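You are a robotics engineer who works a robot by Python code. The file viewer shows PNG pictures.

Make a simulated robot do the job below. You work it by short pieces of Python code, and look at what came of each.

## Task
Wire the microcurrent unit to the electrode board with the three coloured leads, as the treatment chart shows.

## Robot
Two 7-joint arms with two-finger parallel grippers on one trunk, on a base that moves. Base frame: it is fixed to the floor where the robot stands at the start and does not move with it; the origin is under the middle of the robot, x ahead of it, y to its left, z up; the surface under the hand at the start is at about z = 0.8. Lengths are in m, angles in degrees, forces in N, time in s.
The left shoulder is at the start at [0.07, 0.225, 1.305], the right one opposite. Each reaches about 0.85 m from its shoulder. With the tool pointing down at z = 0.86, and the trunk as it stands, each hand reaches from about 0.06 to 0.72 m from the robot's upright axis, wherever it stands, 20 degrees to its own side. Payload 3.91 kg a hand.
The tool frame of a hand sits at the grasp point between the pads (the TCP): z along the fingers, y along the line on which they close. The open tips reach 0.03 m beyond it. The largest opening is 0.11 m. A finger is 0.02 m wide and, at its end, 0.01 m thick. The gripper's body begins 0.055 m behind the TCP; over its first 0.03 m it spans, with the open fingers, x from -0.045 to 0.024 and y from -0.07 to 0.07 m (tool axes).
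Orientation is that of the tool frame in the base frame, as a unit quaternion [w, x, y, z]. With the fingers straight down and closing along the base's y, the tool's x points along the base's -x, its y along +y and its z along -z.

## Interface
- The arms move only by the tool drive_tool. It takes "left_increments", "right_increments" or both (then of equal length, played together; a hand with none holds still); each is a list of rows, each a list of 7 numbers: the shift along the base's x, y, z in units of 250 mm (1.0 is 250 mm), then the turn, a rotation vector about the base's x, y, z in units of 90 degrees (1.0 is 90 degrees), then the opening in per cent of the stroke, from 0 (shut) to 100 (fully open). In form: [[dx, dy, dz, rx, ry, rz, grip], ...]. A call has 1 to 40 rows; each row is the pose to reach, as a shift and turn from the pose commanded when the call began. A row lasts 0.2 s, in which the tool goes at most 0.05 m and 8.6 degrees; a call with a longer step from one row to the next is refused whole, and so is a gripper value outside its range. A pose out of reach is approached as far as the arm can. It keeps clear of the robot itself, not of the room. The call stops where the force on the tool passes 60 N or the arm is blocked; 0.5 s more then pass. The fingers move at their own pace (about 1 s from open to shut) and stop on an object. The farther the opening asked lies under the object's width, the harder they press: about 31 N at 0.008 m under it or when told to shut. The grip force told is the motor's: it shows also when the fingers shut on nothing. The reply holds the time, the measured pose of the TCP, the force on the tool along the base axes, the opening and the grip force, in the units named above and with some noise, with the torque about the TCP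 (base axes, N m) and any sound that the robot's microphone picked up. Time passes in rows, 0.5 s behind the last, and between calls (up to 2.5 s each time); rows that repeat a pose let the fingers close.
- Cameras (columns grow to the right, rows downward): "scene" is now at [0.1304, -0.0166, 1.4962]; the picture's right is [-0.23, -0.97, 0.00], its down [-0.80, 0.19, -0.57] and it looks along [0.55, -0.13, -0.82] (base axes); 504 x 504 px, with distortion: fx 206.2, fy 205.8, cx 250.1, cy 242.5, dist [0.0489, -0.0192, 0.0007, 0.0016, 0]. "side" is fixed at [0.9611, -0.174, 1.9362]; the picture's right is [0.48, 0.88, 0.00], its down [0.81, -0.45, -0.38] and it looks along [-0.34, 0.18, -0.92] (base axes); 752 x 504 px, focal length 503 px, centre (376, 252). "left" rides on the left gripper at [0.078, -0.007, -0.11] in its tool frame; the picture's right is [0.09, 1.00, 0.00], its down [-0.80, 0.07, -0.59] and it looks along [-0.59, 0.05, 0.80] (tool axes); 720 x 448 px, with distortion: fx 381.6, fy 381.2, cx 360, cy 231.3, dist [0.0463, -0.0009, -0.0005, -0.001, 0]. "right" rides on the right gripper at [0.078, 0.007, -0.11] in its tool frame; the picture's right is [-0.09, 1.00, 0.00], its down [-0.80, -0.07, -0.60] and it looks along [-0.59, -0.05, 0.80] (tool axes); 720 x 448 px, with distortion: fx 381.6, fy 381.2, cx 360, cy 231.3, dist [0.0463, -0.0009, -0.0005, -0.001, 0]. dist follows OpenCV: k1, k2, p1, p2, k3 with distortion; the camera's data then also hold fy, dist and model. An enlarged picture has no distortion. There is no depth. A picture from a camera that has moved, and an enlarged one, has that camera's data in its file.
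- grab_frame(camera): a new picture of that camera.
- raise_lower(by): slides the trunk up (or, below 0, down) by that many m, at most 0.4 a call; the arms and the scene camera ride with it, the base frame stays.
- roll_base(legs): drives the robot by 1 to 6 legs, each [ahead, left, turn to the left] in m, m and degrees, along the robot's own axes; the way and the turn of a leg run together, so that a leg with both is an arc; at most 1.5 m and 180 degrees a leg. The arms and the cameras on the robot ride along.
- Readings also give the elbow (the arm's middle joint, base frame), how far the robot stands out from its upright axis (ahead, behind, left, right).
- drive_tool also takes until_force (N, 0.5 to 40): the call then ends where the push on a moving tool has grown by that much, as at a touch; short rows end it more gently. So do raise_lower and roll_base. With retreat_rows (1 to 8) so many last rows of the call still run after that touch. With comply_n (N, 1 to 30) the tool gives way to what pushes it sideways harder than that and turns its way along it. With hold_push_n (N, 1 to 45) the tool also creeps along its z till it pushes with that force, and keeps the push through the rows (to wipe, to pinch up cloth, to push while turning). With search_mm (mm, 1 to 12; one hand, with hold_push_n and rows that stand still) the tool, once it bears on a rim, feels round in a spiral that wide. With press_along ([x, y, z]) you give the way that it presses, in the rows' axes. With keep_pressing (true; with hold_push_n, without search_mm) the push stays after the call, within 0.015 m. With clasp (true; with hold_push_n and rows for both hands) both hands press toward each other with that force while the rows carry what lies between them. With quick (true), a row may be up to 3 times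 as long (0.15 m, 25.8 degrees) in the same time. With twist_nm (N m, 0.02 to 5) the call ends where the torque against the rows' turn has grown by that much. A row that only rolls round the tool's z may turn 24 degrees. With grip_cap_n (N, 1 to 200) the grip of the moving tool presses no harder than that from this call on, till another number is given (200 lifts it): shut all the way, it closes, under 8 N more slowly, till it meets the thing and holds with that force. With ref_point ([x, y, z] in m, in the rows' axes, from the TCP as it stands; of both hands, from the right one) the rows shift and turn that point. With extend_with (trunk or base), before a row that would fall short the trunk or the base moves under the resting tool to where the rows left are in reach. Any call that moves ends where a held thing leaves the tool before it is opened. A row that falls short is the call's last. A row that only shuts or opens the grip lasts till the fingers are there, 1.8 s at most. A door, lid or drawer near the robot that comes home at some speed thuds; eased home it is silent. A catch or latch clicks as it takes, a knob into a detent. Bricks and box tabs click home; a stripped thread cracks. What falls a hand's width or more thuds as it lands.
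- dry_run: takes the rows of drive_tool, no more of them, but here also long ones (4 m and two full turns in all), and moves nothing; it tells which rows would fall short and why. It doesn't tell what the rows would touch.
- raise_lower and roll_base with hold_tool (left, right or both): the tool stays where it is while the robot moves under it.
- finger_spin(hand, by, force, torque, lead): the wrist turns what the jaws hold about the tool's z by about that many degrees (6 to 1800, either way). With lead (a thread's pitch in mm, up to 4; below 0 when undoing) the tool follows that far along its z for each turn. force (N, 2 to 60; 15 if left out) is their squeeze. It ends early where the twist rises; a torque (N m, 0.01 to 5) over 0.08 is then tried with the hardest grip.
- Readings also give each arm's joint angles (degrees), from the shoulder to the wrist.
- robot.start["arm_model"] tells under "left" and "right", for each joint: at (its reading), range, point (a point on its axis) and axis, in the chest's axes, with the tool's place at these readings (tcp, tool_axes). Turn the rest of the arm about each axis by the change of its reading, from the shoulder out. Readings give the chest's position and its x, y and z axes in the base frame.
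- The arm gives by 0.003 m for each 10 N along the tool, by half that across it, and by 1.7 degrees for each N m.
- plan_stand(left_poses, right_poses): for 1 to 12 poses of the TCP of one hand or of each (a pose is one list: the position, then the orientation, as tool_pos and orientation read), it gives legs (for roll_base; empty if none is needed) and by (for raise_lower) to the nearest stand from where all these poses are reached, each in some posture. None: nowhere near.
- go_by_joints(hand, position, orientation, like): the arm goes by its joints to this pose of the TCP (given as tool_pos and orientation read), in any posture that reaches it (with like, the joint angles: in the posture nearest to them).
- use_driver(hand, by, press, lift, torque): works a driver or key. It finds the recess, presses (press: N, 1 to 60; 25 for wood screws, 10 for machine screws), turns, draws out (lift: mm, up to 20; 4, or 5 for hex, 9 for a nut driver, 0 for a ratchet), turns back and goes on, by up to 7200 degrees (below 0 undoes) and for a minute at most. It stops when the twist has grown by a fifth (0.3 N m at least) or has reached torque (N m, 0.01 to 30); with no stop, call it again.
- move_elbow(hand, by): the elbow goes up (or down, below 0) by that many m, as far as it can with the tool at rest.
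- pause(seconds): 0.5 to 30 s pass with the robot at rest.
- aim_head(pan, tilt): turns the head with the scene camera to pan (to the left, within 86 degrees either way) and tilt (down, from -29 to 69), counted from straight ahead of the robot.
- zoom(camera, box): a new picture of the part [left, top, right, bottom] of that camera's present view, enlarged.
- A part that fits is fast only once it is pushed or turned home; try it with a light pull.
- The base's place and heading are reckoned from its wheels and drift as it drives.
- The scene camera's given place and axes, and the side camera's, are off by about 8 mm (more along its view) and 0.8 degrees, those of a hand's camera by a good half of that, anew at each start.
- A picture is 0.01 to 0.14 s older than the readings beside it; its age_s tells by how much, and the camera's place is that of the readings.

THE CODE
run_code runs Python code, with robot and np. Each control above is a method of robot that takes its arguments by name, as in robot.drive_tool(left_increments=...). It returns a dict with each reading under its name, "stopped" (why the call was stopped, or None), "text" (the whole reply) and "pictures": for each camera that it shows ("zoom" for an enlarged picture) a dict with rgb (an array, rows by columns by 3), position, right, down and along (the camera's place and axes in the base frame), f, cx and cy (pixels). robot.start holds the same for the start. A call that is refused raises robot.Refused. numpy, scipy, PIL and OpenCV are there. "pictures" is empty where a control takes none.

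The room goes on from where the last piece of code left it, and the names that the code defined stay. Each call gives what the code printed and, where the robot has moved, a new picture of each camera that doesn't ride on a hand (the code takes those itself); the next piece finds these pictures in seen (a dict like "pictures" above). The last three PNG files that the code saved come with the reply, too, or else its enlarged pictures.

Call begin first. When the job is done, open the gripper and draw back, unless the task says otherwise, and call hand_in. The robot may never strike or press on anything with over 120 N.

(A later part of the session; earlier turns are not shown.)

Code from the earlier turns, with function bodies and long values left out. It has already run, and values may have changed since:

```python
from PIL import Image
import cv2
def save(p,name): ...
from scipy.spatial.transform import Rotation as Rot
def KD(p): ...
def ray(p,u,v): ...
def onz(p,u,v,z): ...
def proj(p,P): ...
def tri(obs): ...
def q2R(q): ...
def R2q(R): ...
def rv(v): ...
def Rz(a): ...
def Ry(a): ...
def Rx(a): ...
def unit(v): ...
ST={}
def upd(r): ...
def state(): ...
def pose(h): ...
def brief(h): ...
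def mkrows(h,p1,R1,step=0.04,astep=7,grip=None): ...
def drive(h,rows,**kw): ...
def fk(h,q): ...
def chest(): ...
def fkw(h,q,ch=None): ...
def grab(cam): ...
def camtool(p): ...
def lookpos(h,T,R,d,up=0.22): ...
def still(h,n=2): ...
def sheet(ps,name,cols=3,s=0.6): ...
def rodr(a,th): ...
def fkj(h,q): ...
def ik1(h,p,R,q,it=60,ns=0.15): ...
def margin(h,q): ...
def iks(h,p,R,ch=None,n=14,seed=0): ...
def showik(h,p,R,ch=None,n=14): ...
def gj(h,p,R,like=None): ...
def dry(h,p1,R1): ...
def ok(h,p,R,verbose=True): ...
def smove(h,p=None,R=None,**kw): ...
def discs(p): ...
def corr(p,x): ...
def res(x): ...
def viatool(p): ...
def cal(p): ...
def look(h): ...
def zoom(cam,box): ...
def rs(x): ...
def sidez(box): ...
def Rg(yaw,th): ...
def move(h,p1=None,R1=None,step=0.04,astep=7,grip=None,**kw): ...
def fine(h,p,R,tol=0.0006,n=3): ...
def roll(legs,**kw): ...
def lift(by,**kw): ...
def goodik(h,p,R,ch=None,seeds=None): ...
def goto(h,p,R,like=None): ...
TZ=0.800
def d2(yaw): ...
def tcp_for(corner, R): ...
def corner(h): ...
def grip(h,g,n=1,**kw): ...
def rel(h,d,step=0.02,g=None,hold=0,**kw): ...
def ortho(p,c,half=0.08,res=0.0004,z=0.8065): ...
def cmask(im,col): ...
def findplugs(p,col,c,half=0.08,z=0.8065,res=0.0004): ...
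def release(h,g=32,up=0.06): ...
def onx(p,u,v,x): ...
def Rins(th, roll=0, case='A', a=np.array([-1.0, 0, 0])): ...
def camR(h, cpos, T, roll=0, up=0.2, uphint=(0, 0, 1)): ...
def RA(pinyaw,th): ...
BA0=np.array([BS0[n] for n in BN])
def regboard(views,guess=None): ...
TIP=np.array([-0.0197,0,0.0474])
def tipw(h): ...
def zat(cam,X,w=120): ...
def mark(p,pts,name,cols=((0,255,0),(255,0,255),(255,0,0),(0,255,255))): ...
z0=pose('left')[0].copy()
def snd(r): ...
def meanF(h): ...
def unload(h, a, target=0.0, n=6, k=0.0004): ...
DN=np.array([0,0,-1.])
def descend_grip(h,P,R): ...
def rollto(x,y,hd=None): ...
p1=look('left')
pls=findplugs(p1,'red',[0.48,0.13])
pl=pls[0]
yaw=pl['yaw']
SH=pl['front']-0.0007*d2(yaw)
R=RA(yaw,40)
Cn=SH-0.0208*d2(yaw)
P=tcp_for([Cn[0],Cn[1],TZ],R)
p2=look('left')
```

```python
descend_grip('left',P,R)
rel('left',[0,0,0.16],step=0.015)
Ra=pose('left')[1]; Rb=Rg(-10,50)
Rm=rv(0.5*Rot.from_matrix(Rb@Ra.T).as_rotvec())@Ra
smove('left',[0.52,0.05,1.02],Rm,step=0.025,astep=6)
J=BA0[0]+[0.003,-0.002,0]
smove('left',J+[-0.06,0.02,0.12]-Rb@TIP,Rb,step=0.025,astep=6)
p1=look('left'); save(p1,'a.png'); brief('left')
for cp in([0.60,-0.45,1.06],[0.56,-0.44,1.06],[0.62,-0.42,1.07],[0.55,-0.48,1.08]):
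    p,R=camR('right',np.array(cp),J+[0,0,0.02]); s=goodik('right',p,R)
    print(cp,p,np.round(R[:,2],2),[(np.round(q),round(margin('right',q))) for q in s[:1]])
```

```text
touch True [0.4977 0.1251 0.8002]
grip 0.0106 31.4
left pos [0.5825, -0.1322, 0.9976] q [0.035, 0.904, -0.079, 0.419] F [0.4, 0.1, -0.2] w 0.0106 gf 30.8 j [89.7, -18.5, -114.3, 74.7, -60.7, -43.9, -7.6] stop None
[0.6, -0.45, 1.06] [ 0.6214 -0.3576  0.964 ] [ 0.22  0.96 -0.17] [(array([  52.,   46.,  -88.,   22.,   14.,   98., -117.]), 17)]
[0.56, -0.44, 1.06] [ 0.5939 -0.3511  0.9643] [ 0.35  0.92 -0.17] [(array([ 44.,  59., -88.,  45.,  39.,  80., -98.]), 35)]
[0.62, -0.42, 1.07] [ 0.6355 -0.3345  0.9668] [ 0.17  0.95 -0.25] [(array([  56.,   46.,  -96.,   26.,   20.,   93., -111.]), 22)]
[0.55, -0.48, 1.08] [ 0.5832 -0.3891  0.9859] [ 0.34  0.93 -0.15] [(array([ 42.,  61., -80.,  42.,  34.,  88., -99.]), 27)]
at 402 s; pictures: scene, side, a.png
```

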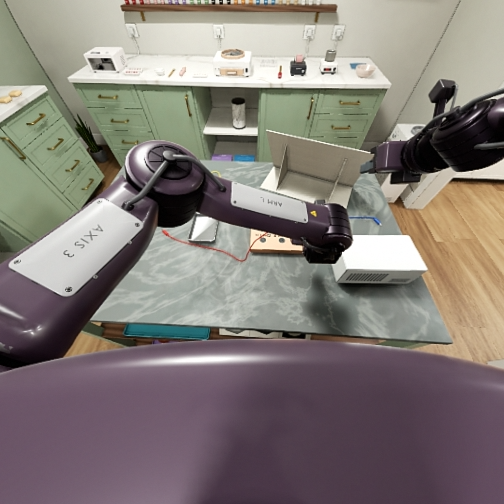

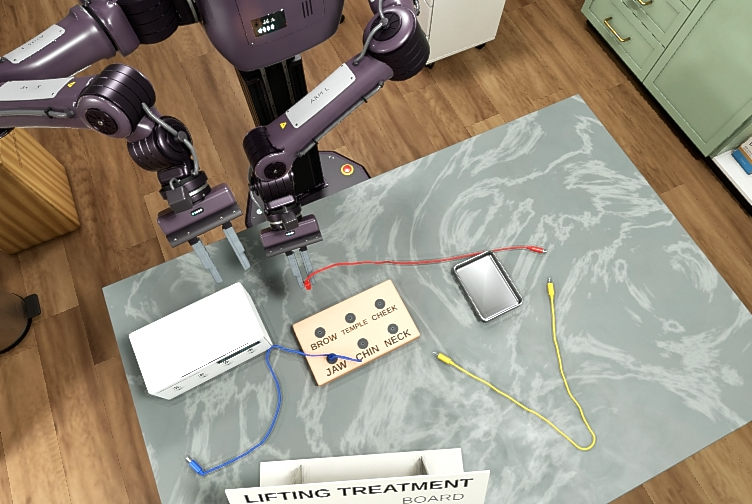

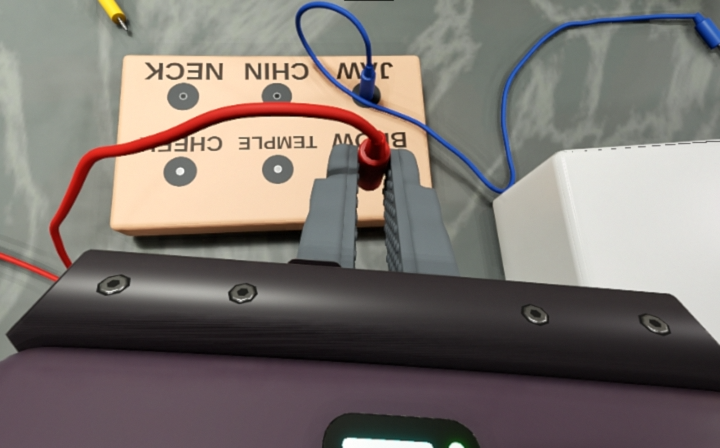

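```python
BA=regboard([p1]); J=BA[0]; print(J)
Rb=Rg(-25,50)
smove('left',J+[0,0,0.05]-Rb@TIP,Rb,step=0.015); brief('left')
p,R=camR('right',np.array([0.57,-0.45,1.075]),J+[0,0,0.015]); q=goodik('right',p,R)[0]
goto('right',p+[0,0,0.12],R,q); smove('right',p,R,step=0.02); brief('right')
smove('left',J+[0,0,0.007]-Rb@TIP,Rb,step=0.005,until_force=4); brief('left')
def views(h,v,X):
    za=zat(v,X); mark(za,[J,tipw(h)],'a.png')
    zl=zat(h,J,w=160); mark(zl,[J,tipw(h)],'c.png'); return za,zl
za,zl=views('left','right',J+[0,0,0.015])
```

```text
board 3 [ 0.001   0.0002 -0.0007 -0.4108] rms 0.24305193105815337
[ 0.6647 -0.156   0.8308]
left pos [0.6416, -0.1472, 0.9267] q [0.094, 0.885, -0.195, 0.412] F [0.2, 0.0, 0.2] w 0.0106 gf 31.2 j [78.6, -12.3, -119.7, 62.5, -25.7, -36.2, -47.9] stop None
like [ 48.  58. -90.  41.  36.  85. -98.]
right pos [0.5989, -0.3622, 1.0958] q [-0.35, 0.607, 0.481, 0.527] F [-0.1, 0.6, 0.9] w 0.0353 gf 0.1 j [74.4, 77.1, -102.3, 68.1, 2.9, 78.0, -117.4] stop None
right pos [0.598, -0.361, 0.9754] q [-0.352, 0.601, 0.485, 0.528] F [0.1, -0.1, -0.5] w 0.0353 gf 0.1 j [50.0, 61.8, -88.4, 47.1, 11.6, 83.8, -120.7] stop None
left pos [0.6458, -0.1454, 0.8805] q [0.091, 0.885, -0.2, 0.41] F [-0.2, -0.2, -0.6] w 0.0106 gf 31.1 j [69.8, -13.5, -119.8, 53.3, -18.3, -34.9, -57.9] stop None
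a.png [[365.8, 301.7], [377.5, 275.8]]
c.png [[363.7, 227.2], [351.3, 196.6]]
at 412 s; pictures: scene, side, a.png, c.png
```

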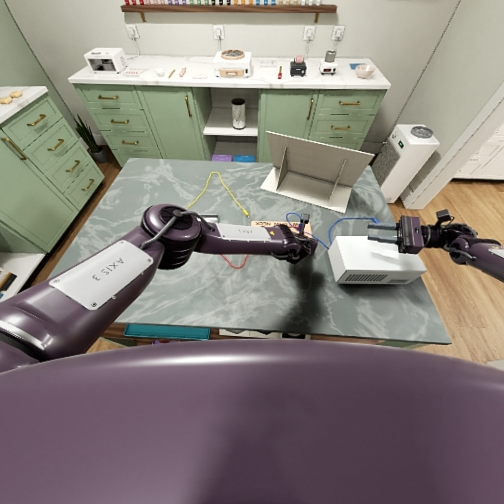

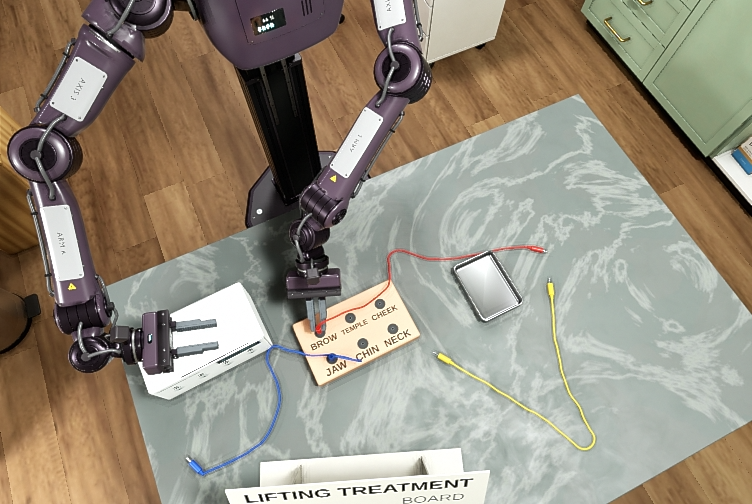

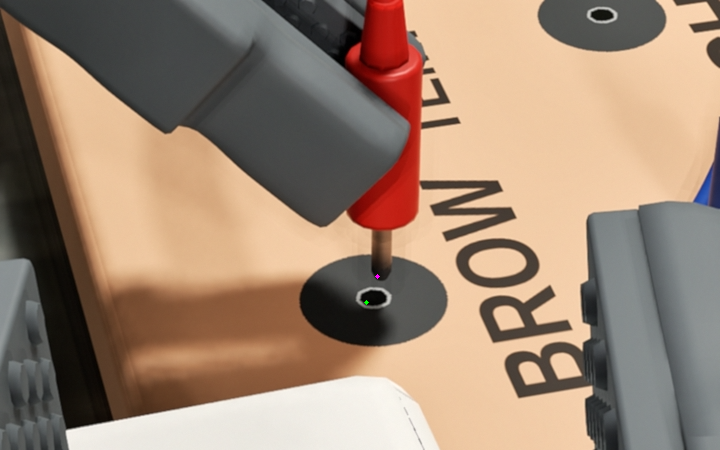

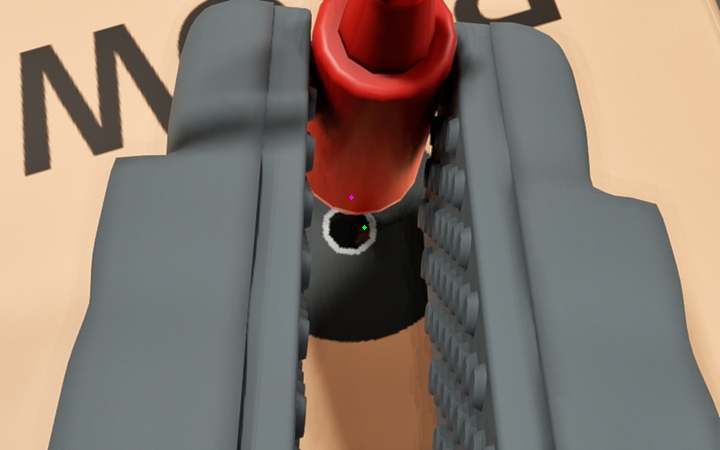

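```python
Xs,e=tri([(za,373.5,298),(zl,349,230)]); Xt,e2=tri([(za,381.5,277),(zl,351,202)]); d=Xs-Xt; print(Xs,e,Xt,e2,'d',d)
rel('left',[d[0],d[1],d[2]+0.0025],hold=2)
za,zl=views('left','right',J+[0,0,0.015])
```

```text
[ 0.6659 -0.1547  0.83  ] [0.0006, 0.0006] [ 0.6673 -0.1551  0.8344] [0.0005, 0.0005] d [-0.0014  0.0005 -0.0045]
a.png [[365.8, 301.7], [375.2, 285.4]]
c.png [[362.6, 227.8], [355.7, 205.8]]
at 414 s; pictures: scene, side, a.png, c.png
```

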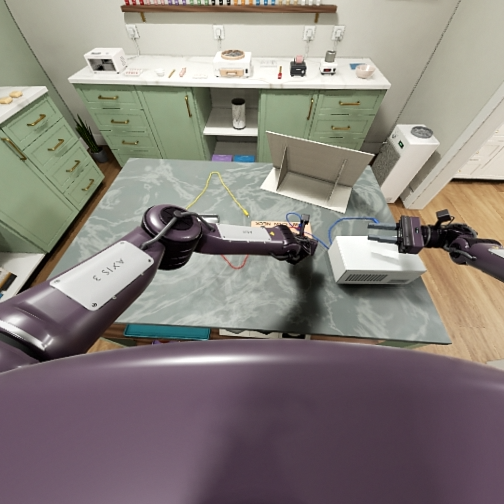

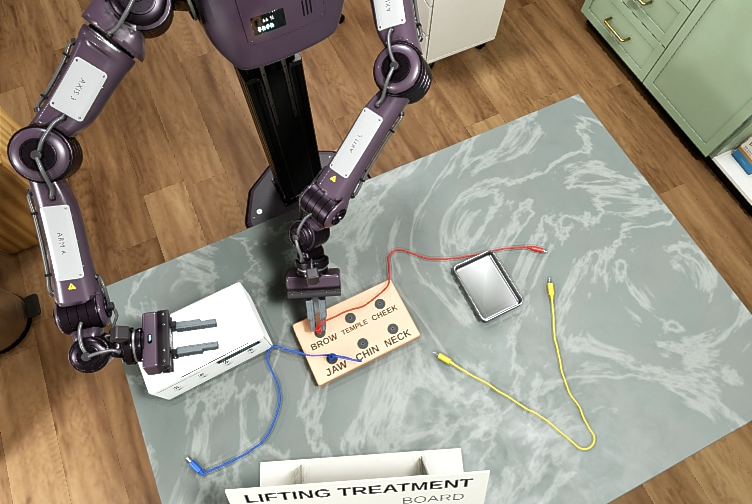

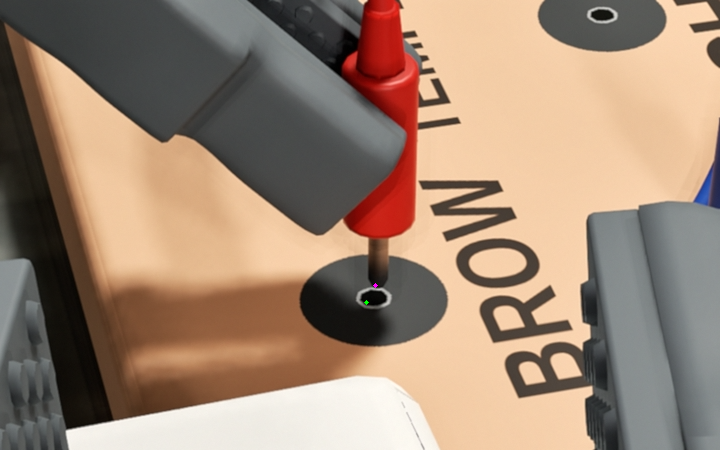

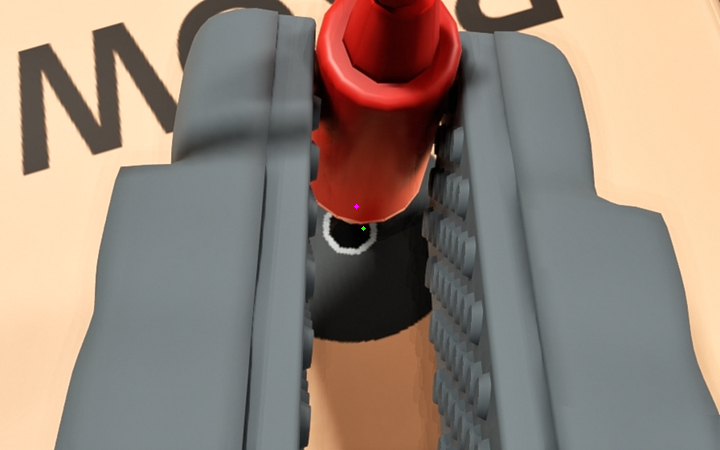

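```python
def push1(h,a,d=0.008,lat=(0,0,0)):
    global z0
    if np.any(lat): rel(h,lat,hold=1)
    z0=pose(h)[0].copy()
    r=rel(h,a*d,step=0.001,until_force=7,hold=2); f=meanF(h); print('start',r['stopped'],pose(h)[0]-z0,f,snd(r)); return r['stopped'] is None and abs(f@a)<6,f
def push2(h,a,f,d=0.016,F=15):
    lat=(f-a*(f@a))*0.00018
    r=rel(h,a*d+lat,step=0.001,until_force=F,hold=2); f=meanF(h); print('home',r['stopped'],pose(h)[0]-z0,f,snd(r)); return r
good,f=push1('left',DN,lat=[-0.0005,0.0004,0])
if good: push2('left',DN,f)
za,zl=views('left','right',J+[0,0,0.015])
```

```text
start None [-0.0006 -0.0014 -0.0066] [ 1.   -0.08  3.09] []
home None [-0.0008 -0.001  -0.0181] [-0.86  2.86 15.87] ['heard: snap']
a.png [[361.8, 301.8], [369.6, 357.0]]
c.png [[360.7, 226.6], [342.4, 259.5]]
at 423 s; pictures: scene, side, a.png, c.png
```

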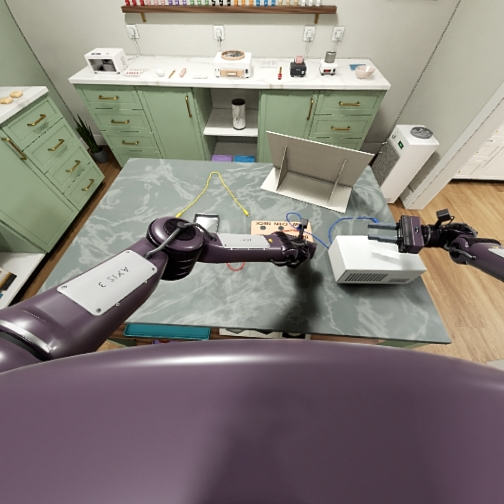

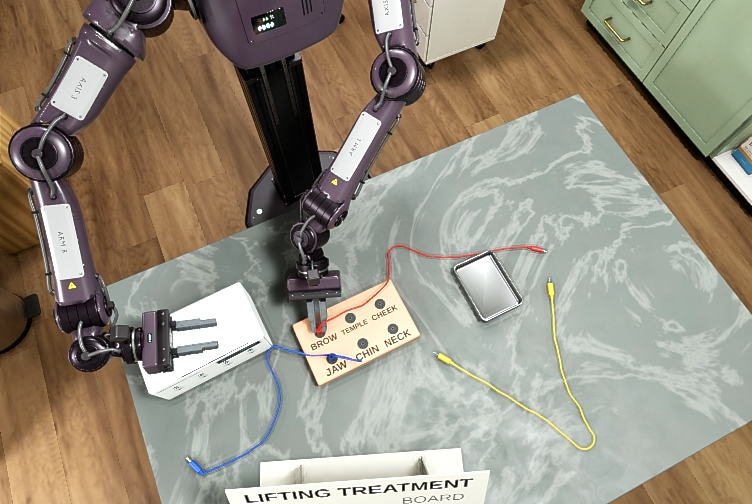

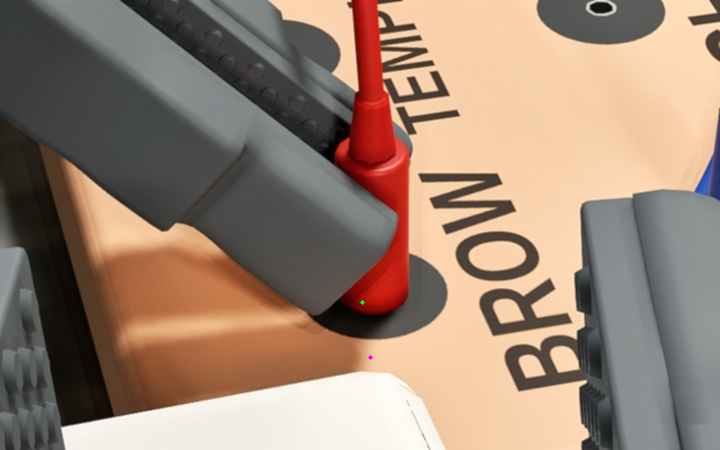

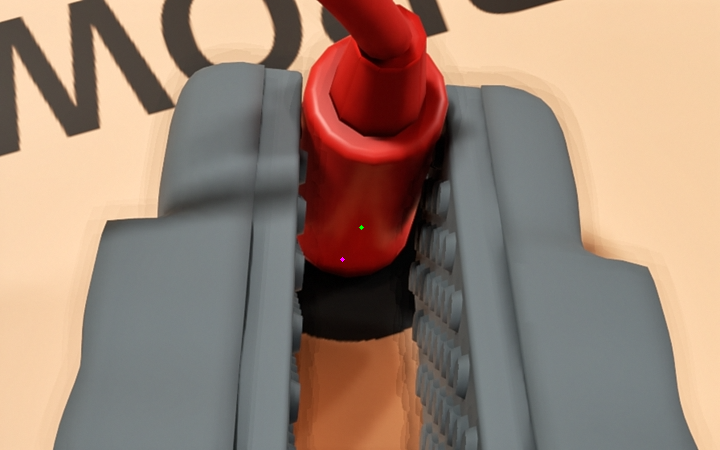

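```python
unload('left',DN,0); unload('left',DN,-2.5); unload('left',DN,0.5)
grip('left',30)
p,R=pose('left'); rel('left',-unit([R[0,2],R[1,2],-0.25])*0.07,step=0.01); rel('left',[-0.03,0.02,0.10],step=0.02); brief('left')
za=zat('right',J+[0.02,0,0.015],w=200); save(za,'a.png')
z=sidez([420,200,660,360]); save(z,'b.png'); print(findplugs(z,'red',[0.75,0.38],half=0.1))
```

```text
push 0.94 [ 0.6448 -0.1451  0.863 ]
push -2.81 [ 0.6449 -0.1452  0.8631]
push 0.47 [ 0.6449 -0.1451  0.8631]
left pos [0.5535, -0.0971, 0.9847] q [0.092, 0.884, -0.2, 0.413] F [0.4, 0.7, -0.3] w 0.0324 gf 0.1 j [73.5, 6.9, -102.8, 95.2, -35.5, -57.6, -54.9] stop None
[{'c': array([0.7243, 0.4037, 0.8065]), 'front': array([0.7352, 0.4157, 0.8065]), 'yaw': 47.74000575770698, 'L': 0.03395640590836754, 'W': 0.013996442882107763}]
at 440 s; pictures: scene, side, a.png, b.png
```

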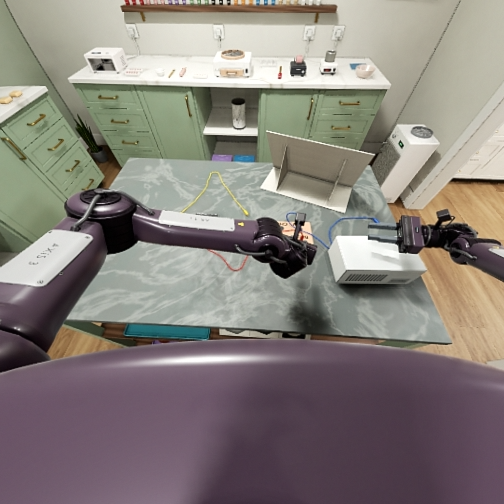

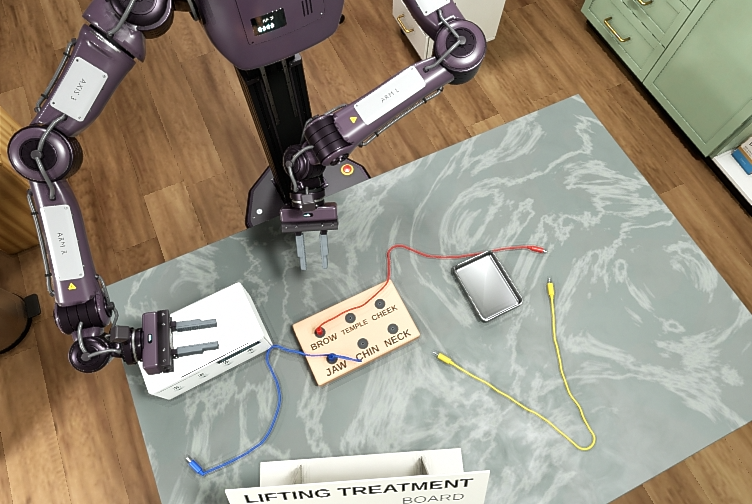

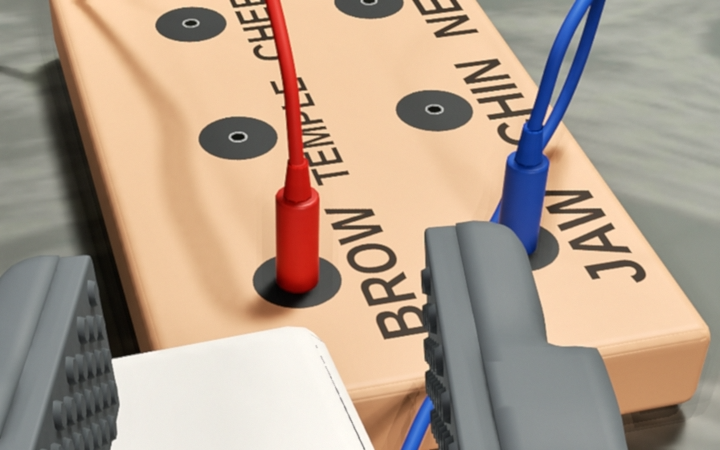

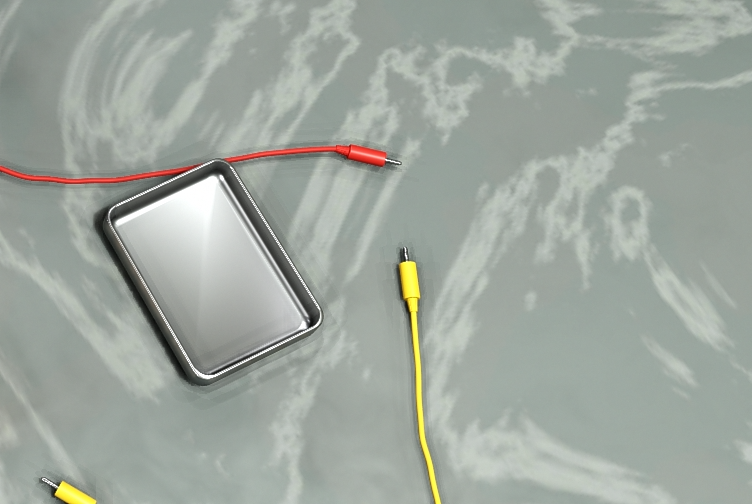

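```python
smove('right',[0.58,-0.40,1.12],pose('right')[1])
smove('right',[0.55,-0.42,1.15],Rg(0,45)); brief('right')
for cz in(1.2,1.3):
  ch=(np.array([0.0715,0.055,cz]),np.eye(3))
  for F in(Rg,RA):
    o=[]
    for xy,y in(([0.724,0.404],48),([0.50,0.05],-80),([0.50,0.05],-100)):
        R=F(y,25); s=goodik('left',tcp_for([*xy,TZ],R),R,ch); o.append([(np.round(q).tolist(),round(margin('left',q))) for q in s[:1]])
    print(cz,F.__name__,o)
  for y in(100,80):
    R=Rg(y,32); s=goodik('right',tcp_for([0.5,0.05,TZ],R),R,ch); print('  right',y,[(np.round(q).tolist(),round(margin('right',q))) for q in s[:1]])
  R=Rg(-10,32); s=goodik('right',tcp_for([0.77,-0.41,TZ],R),R,ch); print('  right place',[(np.round(q).tolist(),round(margin('right',q))) for q in s[:1]])
```

```text
right pos [0.5484, -0.4181, 1.1508] q [0.002, 0.925, 0.0, 0.379] F [-0.3, 0.4, -0.3] w 0.0353 gf 0.1 j [107.9, 105.9, -99.8, 117.4, -54.6, -9.3, -82.1] stop None
1.2 Rg [[([41.0, 24.0, -18.0, 61.0, -51.0, -76.0, -78.0], 33)], [([73.0, 34.0, -94.0, 103.0, -55.0, -11.0, -107.0], 29)], [([80.0, 30.0, -102.0, 97.0, -54.0, 4.0, -124.0], 30)]]
1.2 RA [[([37.0, 21.0, -13.0, 64.0, -38.0, -80.0, 87.0], 35)], [([69.0, 34.0, -90.0, 103.0, -58.0, -12.0, 71.0], 26)], [([75.0, 31.0, -95.0, 97.0, -59.0, 1.0, 53.0], 25)]]
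  right 100 [([77.0, 36.0, -100.0, 98.0, -49.0, 8.0, -130.0], 35)]
  right 80 [([66.0, 41.0, -90.0, 106.0, -49.0, -9.0, -115.0], 35)]
  right place [([68.0, 46.0, -77.0, 45.0, -45.0, -11.0, -89.0], 39)]
1.3 Rg [[([46.0, 26.0, -41.0, 45.0, -40.0, -56.0, -73.0], 43)], [([60.0, 30.0, -95.0, 91.0, -45.0, -14.0, -121.0], 39)], [([69.0, 25.0, -106.0, 85.0, -46.0, 1.0, -134.0], 38)]]
1.3 RA [[([39.0, 22.0, -27.0, 49.0, -27.0, -64.0, 87.0], 45)], [([49.0, 30.0, -80.0, 89.0, -53.0, -20.0, 51.0], 31)], [([57.0, 26.0, -88.0, 82.0, -56.0, -7.0, 37.0], 28)]]
  right 100 [([68.0, 30.0, -106.0, 85.0, -40.0, 7.0, -138.0], 34)]
  right 80 [([58.0, 36.0, -95.0, 93.0, -37.0, -9.0, -126.0], 46)]
  right place [([64.0, 30.0, -92.0, 19.0, -31.0, 5.0, -86.0], 17)]
at 444 s; pictures: scene, side
```

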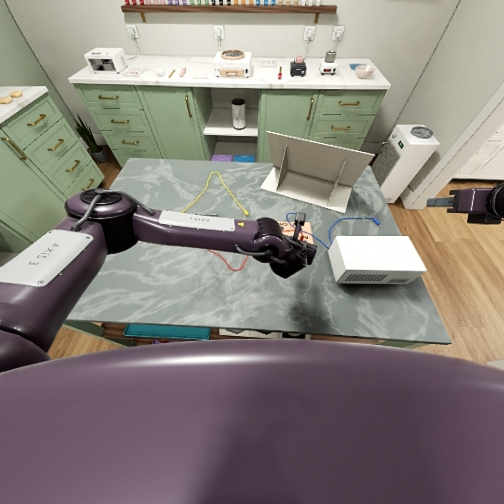

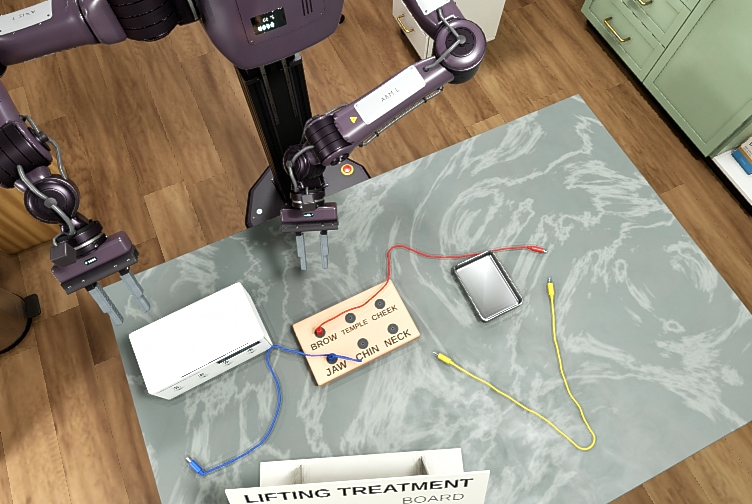

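```python
def hover(h,G,R,z=0.08):
    P=tcp_for([G[0],G[1],TZ],R); smove(h,P+[0,0,z],R); brief(h)
def pickrel(h,col,G,lean,th):
    # lean: 0 = fingers lean toward the pin, 180 = toward the cable; camera on top
    p=look(h); save(p,'a.png'); pl=findplugs(p,col,G)[0]; print(pl)
    if np.linalg.norm(pl['c'][:2]-np.array(G[:2]))>0.025: raise RuntimeError('plug moved')
    R=Rg(pl['yaw']+lean,th); c=pl['c']+0.001*d2(pl['yaw']); P=tcp_for([c[0],c[1],TZ],R)
    smove(h,P+[0,0,0.04],R,step=0.015); descend_grip(h,P,R)
    if not 0.008<ST[h+'_grip_width']<0.014: raise RuntimeError('no plug')
smove('left',[0.55,0.1,1.10],Rg(0,40))
lift(1.24-ST['chest position'][2])
G=[0.724,0.404]; R=Rg(48,25)
smove('left',[0.66,0.33,1.02],R); hover('left',G,R)
pickrel('left','red',G,0,25)
rel('left',[0,0,0.10],step=0.015)
smove('left',[0.58,0.33,0.98],Rg(0,25),step=0.02)
smove('left',[0.48,0.15,0.96],Rg(-55,25),step=0.02)
R=Rg(-90,25); hover('left',[0.45,-0.08],R,0.03)
```

```text
None [0.0721, 0.0515, 1.2395]
left pos [0.7218, 0.4015, 0.912] q [-0.088, 0.892, 0.397, 0.196] F [-0.2, 0.3, 0.0] w 0.0324 gf 0.0 j [98.1, 32.2, -124.3, 64.6, -61.7, -6.1, -7.3] stop None
{'c': array([0.732 , 0.4016, 0.8065]), 'front': array([0.7427, 0.4128, 0.8065]), 'yaw': 46.337629909207784, 'L': 0.032025146116835365, 'W': 0.012732204987083582}
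touch True [0.7303 0.4032 0.7992]
grip 0.0105 31.2
left pos [0.4515, -0.0779, 0.8634] q [-0.149, -0.691, 0.691, -0.153] F [1.0, -0.1, 0.8] w 0.0105 gf 31.3 j [92.0, 5.1, -117.5, 97.3, -37.9, -2.2, -89.6] stop None
at 468 s; pictures: scene, side, a.png
```

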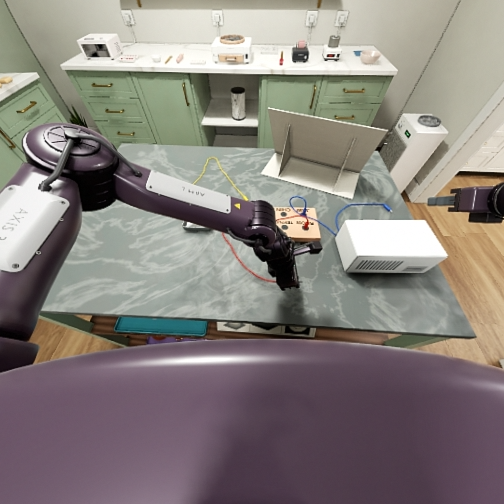

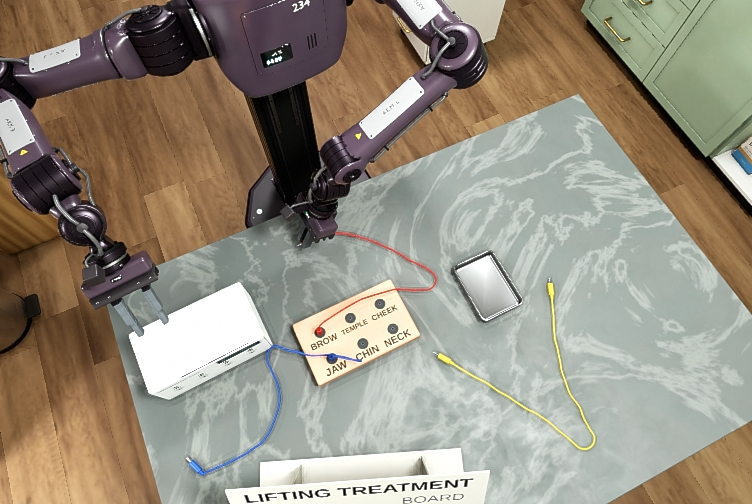

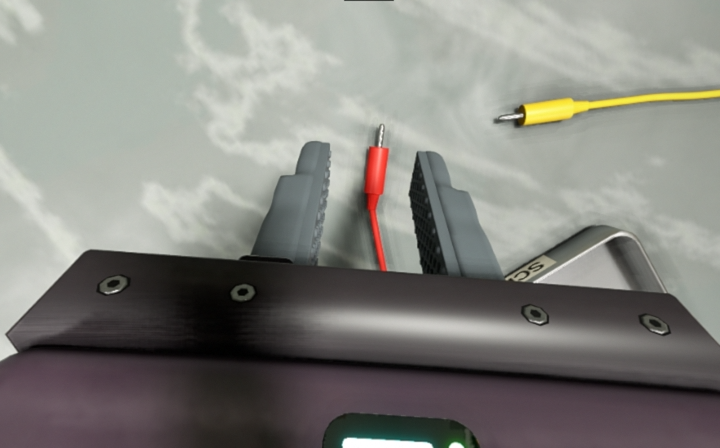

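```python
smove('left',tcp_for([0.45,-0.08,TZ+0.006],R),R,step=0.004,until_force=5)
release('left',up=0.14)
smove('left',[0.52,0.15,1.05],Rg(-30,35)); smove('left',[0.56,0.32,1.08],Rg(0,45))
z=sidez([260,190,400,284]); pl=findplugs(z,'red',[0.45,-0.08]); print(pl)
G=pl[0]['c']+[0.004,0,0]; R=Rg(pl[0]['yaw']+180,32)
goto('right',[0.50,-0.30,1.10],Rg(50,35))
smove('right',[0.46,-0.14,1.02],R); hover('right',G,R)
pickrel('right','red',G,180,32)
rel('right',[0,0,0.16],step=0.015)
smove('right',[0.55,-0.2,1.18],Rg(55,36),step=0.025)
smove('right',[0.72,-0.30,1.28],Rg(15,42),step=0.02); brief('right')
```

```text
down True [ 0.4492 -0.0792  0.8019]
[{'c': array([ 0.4466, -0.0824,  0.8065]), 'front': array([ 0.4449, -0.0976,  0.8065]), 'yaw': -96.2456325147582, 'L': 0.03180409039434652, 'W': 0.013307674711618011}]
like [  30.  109.  -26.  119.  -51.   31. -105.]
right pos [0.4993, -0.2995, 1.1009] q [-0.128, 0.865, 0.402, 0.272] F [-0.1, -0.5, -0.4] w 0.0353 gf 0.1 j [31.3, 110.9, -27.2, 119.7, -50.0, 31.9, -104.2] stop None
right pos [0.4522, -0.0922, 0.9116] q [-0.183, 0.717, 0.64, 0.205] F [0.0, -0.3, 0.4] w 0.0353 gf 0.0 j [-54.8, 127.4, 24.0, 125.8, -19.1, 9.9, -111.5] stop None
{'c': array([ 0.4495, -0.0791,  0.8065]), 'front': array([ 0.4476, -0.0948,  0.8065]), 'yaw': -96.92740075285872, 'L': 0.03269416372570688, 'W': 0.012706557119523901}
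touch False [ 0.4482 -0.0782  0.8017]
grip 0.0104 30.6
right pos [0.7199, -0.296, 1.2787] q [-0.046, 0.926, 0.123, 0.355] F [0.2, 0.0, -0.3] w 0.0104 gf 31.3 j [-23.0, 139.1, 24.7, 82.0, -37.2, 32.4, -57.6] stop None
at 501 s; pictures: scene, side, a.png
```

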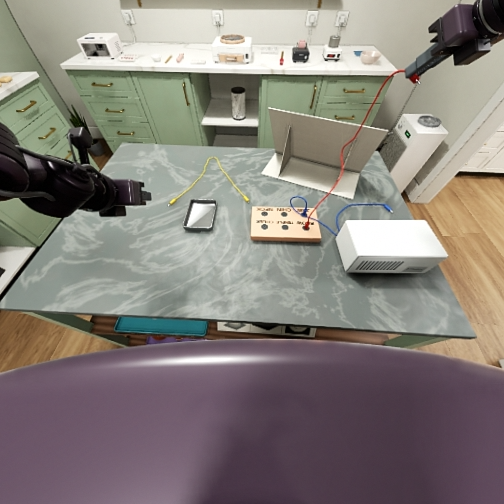

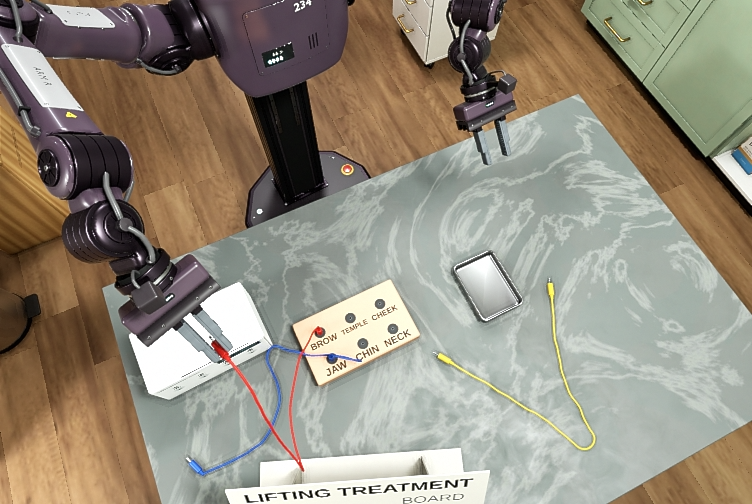

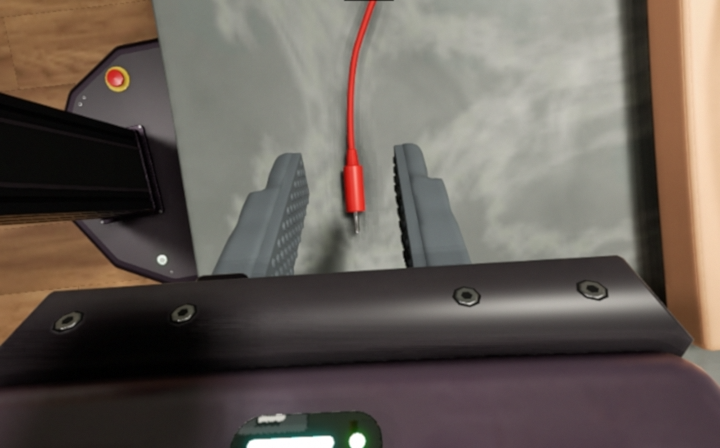

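```python
def goodik(h,p,R,ch=None,seeds=None):
    c,C=ch or chest(); pl=C.T@(np.array(p)-c); Rl=C.T@R; out=[]
    for q0 in seeds or [[80,45,-80,80,-45,-20,j7] for j7 in(-70,60)]+[[45,30,-60,70,-10,-60,j7] for j7 in(-90,60)]:
        q,e=ik1(h,pl,Rl,q0)
        if e<0.002 and q[1]<88 and q[0]>10: out.append(q)
    return sorted(out,key=lambda q:-margin(h,q))
R=Rg(20,50); p=[0.58,-0.30,1.12]
smove('right',[0.60,-0.30,1.2],R,step=0.02); smove('right',p,R,step=0.02); brief('right')
print([np.round(q) for q in goodik('right',p,R)])
R2=Rg(0,32); print(ok('right',tcp_for([0.77,-0.41,TZ],R2),R2))
```

```text
right pos [0.5832, -0.3005, 1.1224] q [-0.072, 0.892, 0.157, 0.417] F [0.0, -0.2, 0.4] w 0.0104 gf 30.8 j [30.6, 105.5, -27.7, 122.2, -35.9, 4.4, -76.7] stop None
[]
True
at 509 s; pictures: scene, side
```

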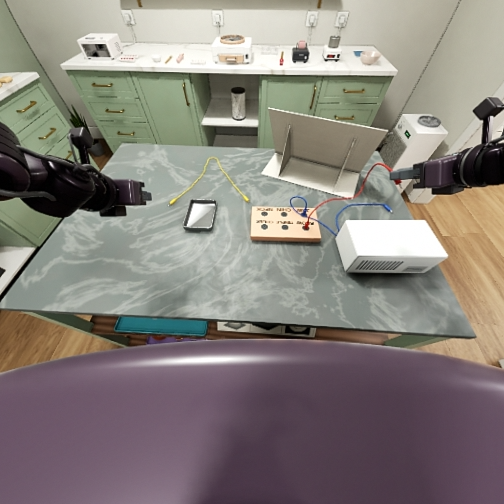

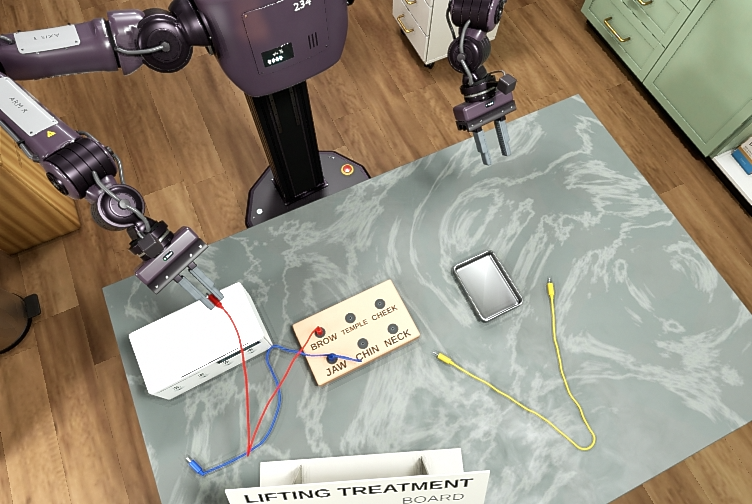

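```python
def topview(p,c,half=0.25,name='a.png',z=0.803):
    im,X,Y=ortho(p,c,half,half*2/800,z); im=im[::-1,::-1].copy()
    for x in np.arange(np.ceil((c[0]-half)*20)/20,c[0]+half,0.05):
        r=int((c[0]+half-x)/(2*half)*800); cv2.line(im,(0,r),(800,r),(255,255,255) ,1); cv2.putText(im,'%.2f'%x,(2,r-3),0,0.45,(0,255,0),1)
    for y in np.arange(np.ceil((c[1]-half)*20)/20,c[1]+half,0.05):
        r=int((c[1]+half-y)/(2*half)*800); cv2.line(im,(r,0),(r,800),(255,255,255),1); cv2.putText(im,'%.2f'%y,(r+2,12),0,0.45,(0,255,0),1)
    Image.fromarray(im).save(name)
topview(sidez([110,280,440,503]),[0.76,-0.33])
```

```text
at 509 s; pictures: a.png
```

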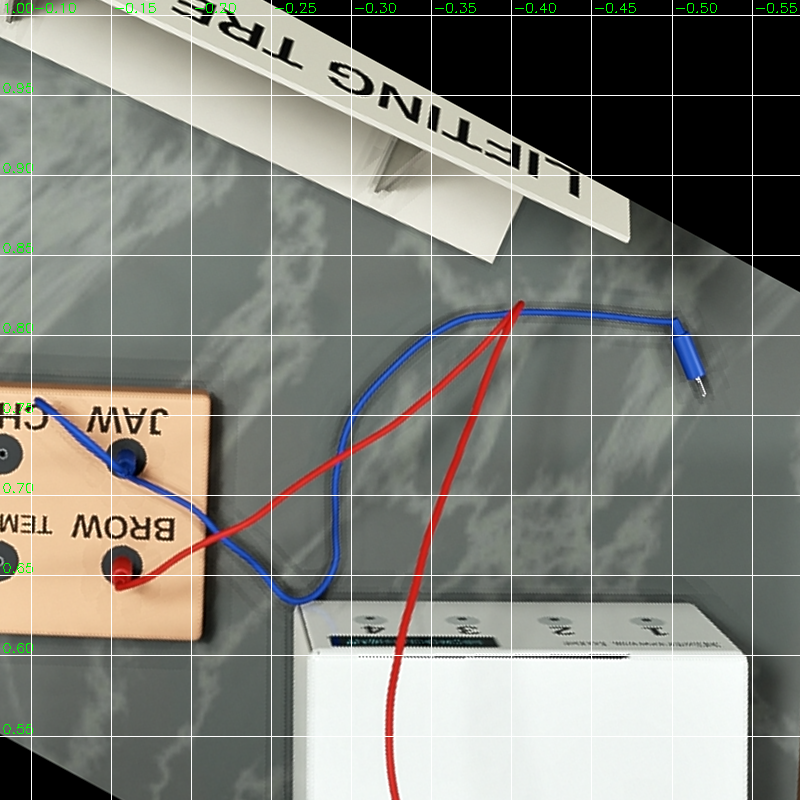

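```python
R=Rg(15,32); P=tcp_for([0.765,-0.42,TZ],R)
smove('right',P+[-0.03,0,0.30],R,step=0.02); brief('right')
save(zoom('scene',[230,90,450,310]),'a.png')
smove('right',P+[0,0,0.14],R,step=0.015); brief('right')
save(zoom('scene',[230,90,450,310]),'b.png')
```

```text
right pos [0.7256, -0.4231, 1.1291] q [-0.035, 0.952, 0.128, 0.275] F [-0.4, 0.1, 0.8] w 0.0104 gf 31.2 j [87.6, 54.4, -53.8, 49.5, -84.6, -11.5, -114.8] stop None
right pos [0.7591, -0.4203, 0.9686] q [-0.035, 0.954, 0.123, 0.272] F [0.2, -0.7, -0.1] w 0.0104 gf 30.3 j [76.3, 50.2, -66.4, 42.5, -63.3, -1.1, -118.1] stop None
at 514 s; pictures: scene, side, a.png, b.png
```

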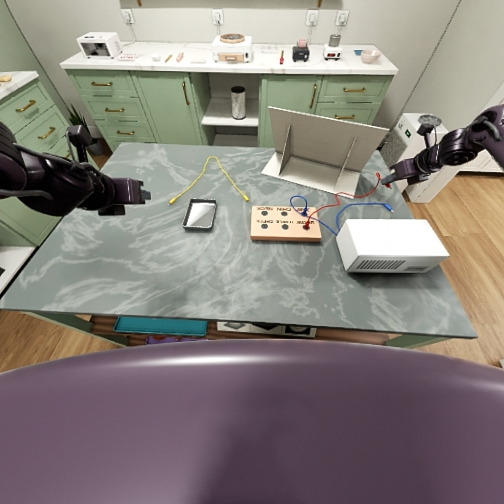

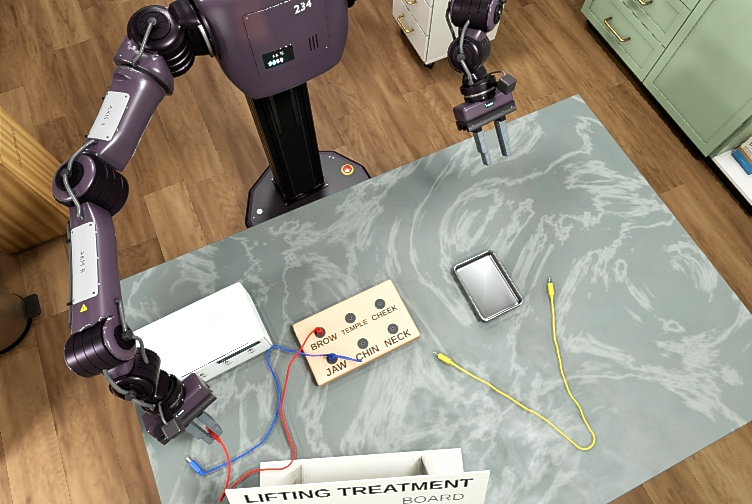

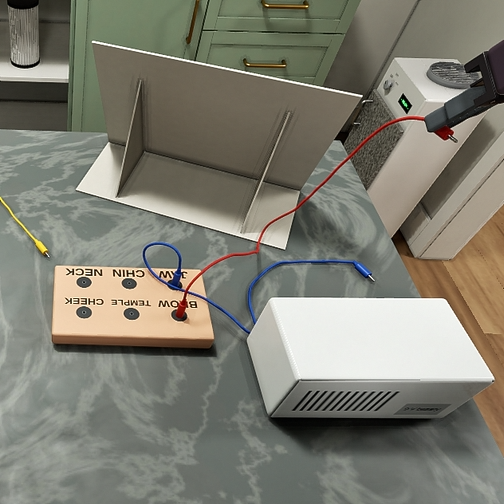

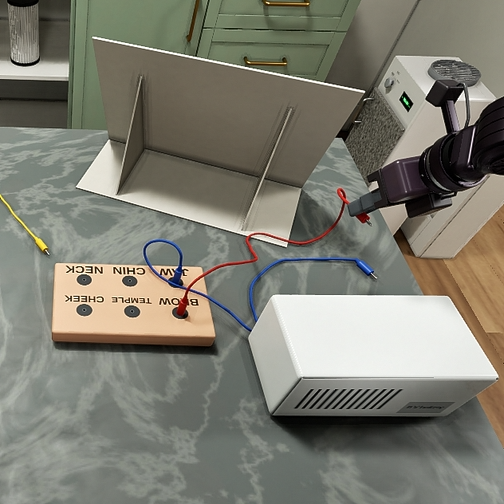

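```python
smove('right',P+[0,0,0.008],R,step=0.005,until_force=5); brief('right')
release('right',up=0.0); rel('right',[0,0,0.16],step=0.012)
save(look('right'),'b.png')
smove('right',[0.62,-0.42,1.10],Rg(5,45)); smove('right',[0.55,-0.42,1.12],Rg(0,48)); brief('right')
topview(sidez([110,280,440,503]),[0.76,-0.33])
```

```text
right pos [0.762, -0.4259, 0.8385] q [-0.037, 0.953, 0.127, 0.271] F [0.7, -0.3, 0.4] w 0.0104 gf 30.7 j [68.8, 35.4, -71.8, 15.2, -50.1, 11.1, -129.2] stop None
down True [ 0.7659 -0.425   0.8033]
right pos [0.55, -0.4166, 1.1182] q [0.0, 0.913, 0.001, 0.409] F [0.1, 0.2, -0.6] w 0.0357 gf 0.0 j [66.3, 109.1, -59.6, 118.7, -46.0, -1.3, -74.8] stop None
at 529 s; pictures: scene, side, b.png, a.png
```

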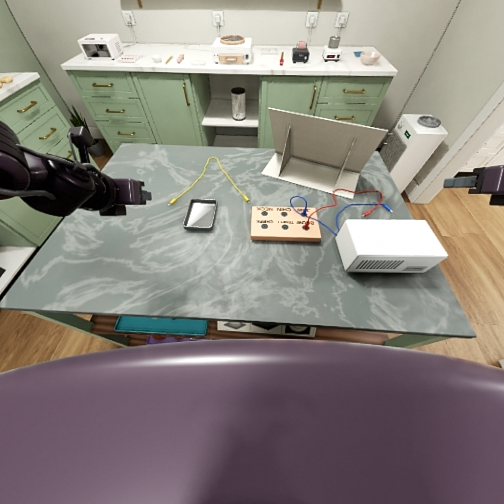

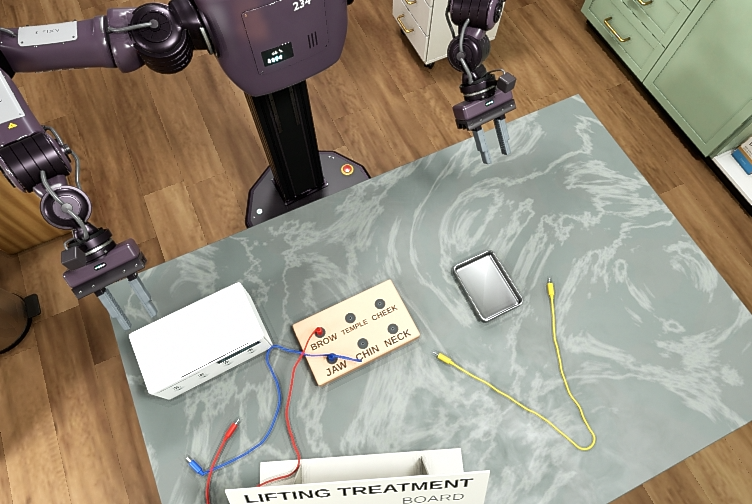

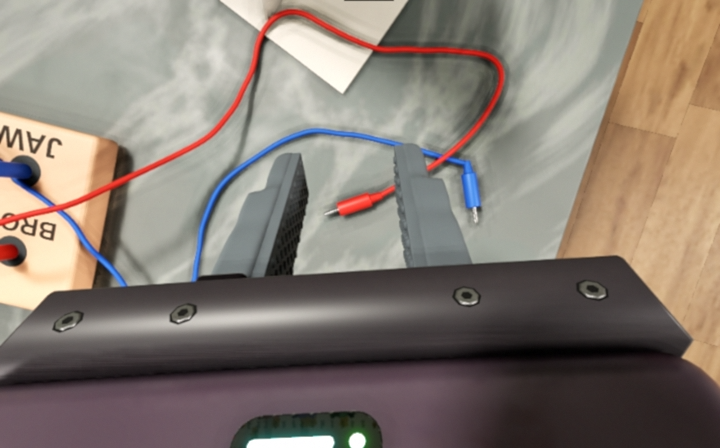

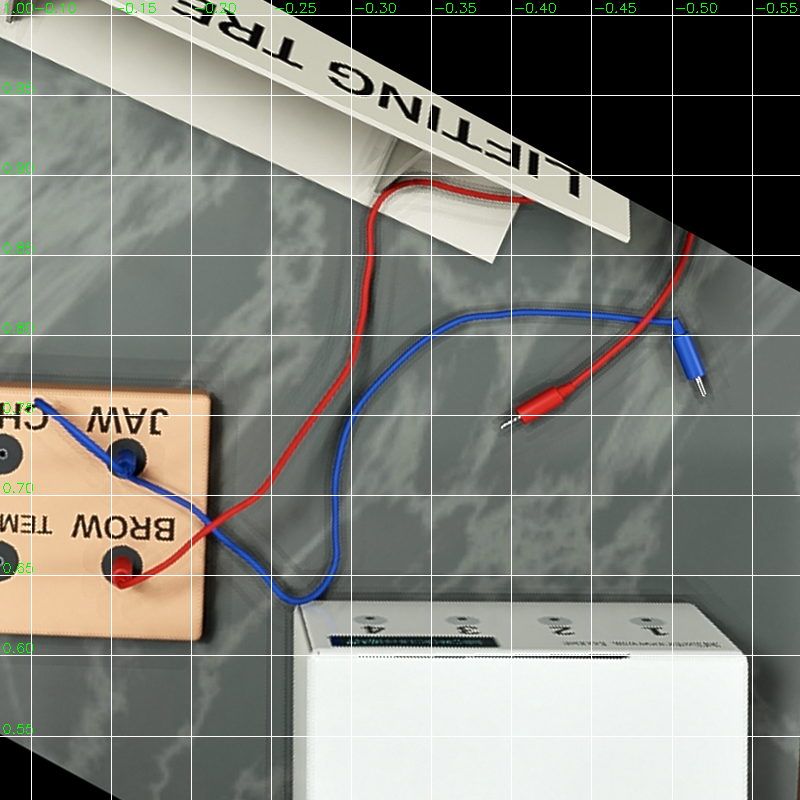

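```python
lift(1.18-ST['chest position'][2])
G=[0.851,0.062]; R=Rg(31,38)
print([(np.round(q),margin('left',q)) for q in goodik('left',tcp_for([*G,TZ],R),R)][:1])
goto('left',[0.72,0.12,1.05],Rg(20,42))
hover('left',G,R)
pickrel('left','yellow',G,180,38)
rel('left',[-0.01,0,0.10],step=0.015)
smove('left',[0.68,0.12,0.99],Rg(25,40),step=0.02); brief('left')
lift(0.13)
R=Rg(38,38); P=tcp_for([0.48,0.11,TZ],R)
smove('left',P+[0.03,0,0.12],R,step=0.02); brief('left')
smove('left',P+[0,0,0.03],R,step=0.015); brief('left')
```

```text
None [0.0716, 0.0524, 1.1815]
[]
like [  50.    1.  -28.   86.  -31. -102. -107.]
left pos [0.7199, 0.1196, 1.0505] q [-0.063, 0.92, 0.16, 0.353] F [-0.5, 0.5, 0.6] w 0.0358 gf 0.1 j [55.4, 7.7, -49.1, 86.9, 34.2, -103.0, -153.2] stop None
NOT IN REACH left hand would fall short: row 3 (row 3: the arm would meet the robot's body; short by 0.027 m and 2.0 degrees; no clear posture reaches the last pose from here; it does with the base 0.1 m ahead and 0.0 to the left; it does with the tool turned by [-20.0, -12.0, -18.0] degrees about the base axes; with extend_with the robot looks for a place from which the rows are in reach)
Traceback (most recent call last):
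  File "code58", line 6, in <module>
    hover('left',G,R)
    ~~~~~^^^^^^^^^^^^
  File "code52", line 3, in hover
    P=tcp_for([G[0],G[1],TZ],R); smove(h,P+[0,0,z],R); brief(h)
                                 ~~~~~^^^^^^^^^^^^^^^
  File "code10", line 7, in smove
    if not ok(h,p,R): raise RuntimeError('reach')
                      ^^^^^^^^^^^^^^^^^^^^^^^^^^^
RuntimeError: reach
at 534 s; pictures: scene, side
```

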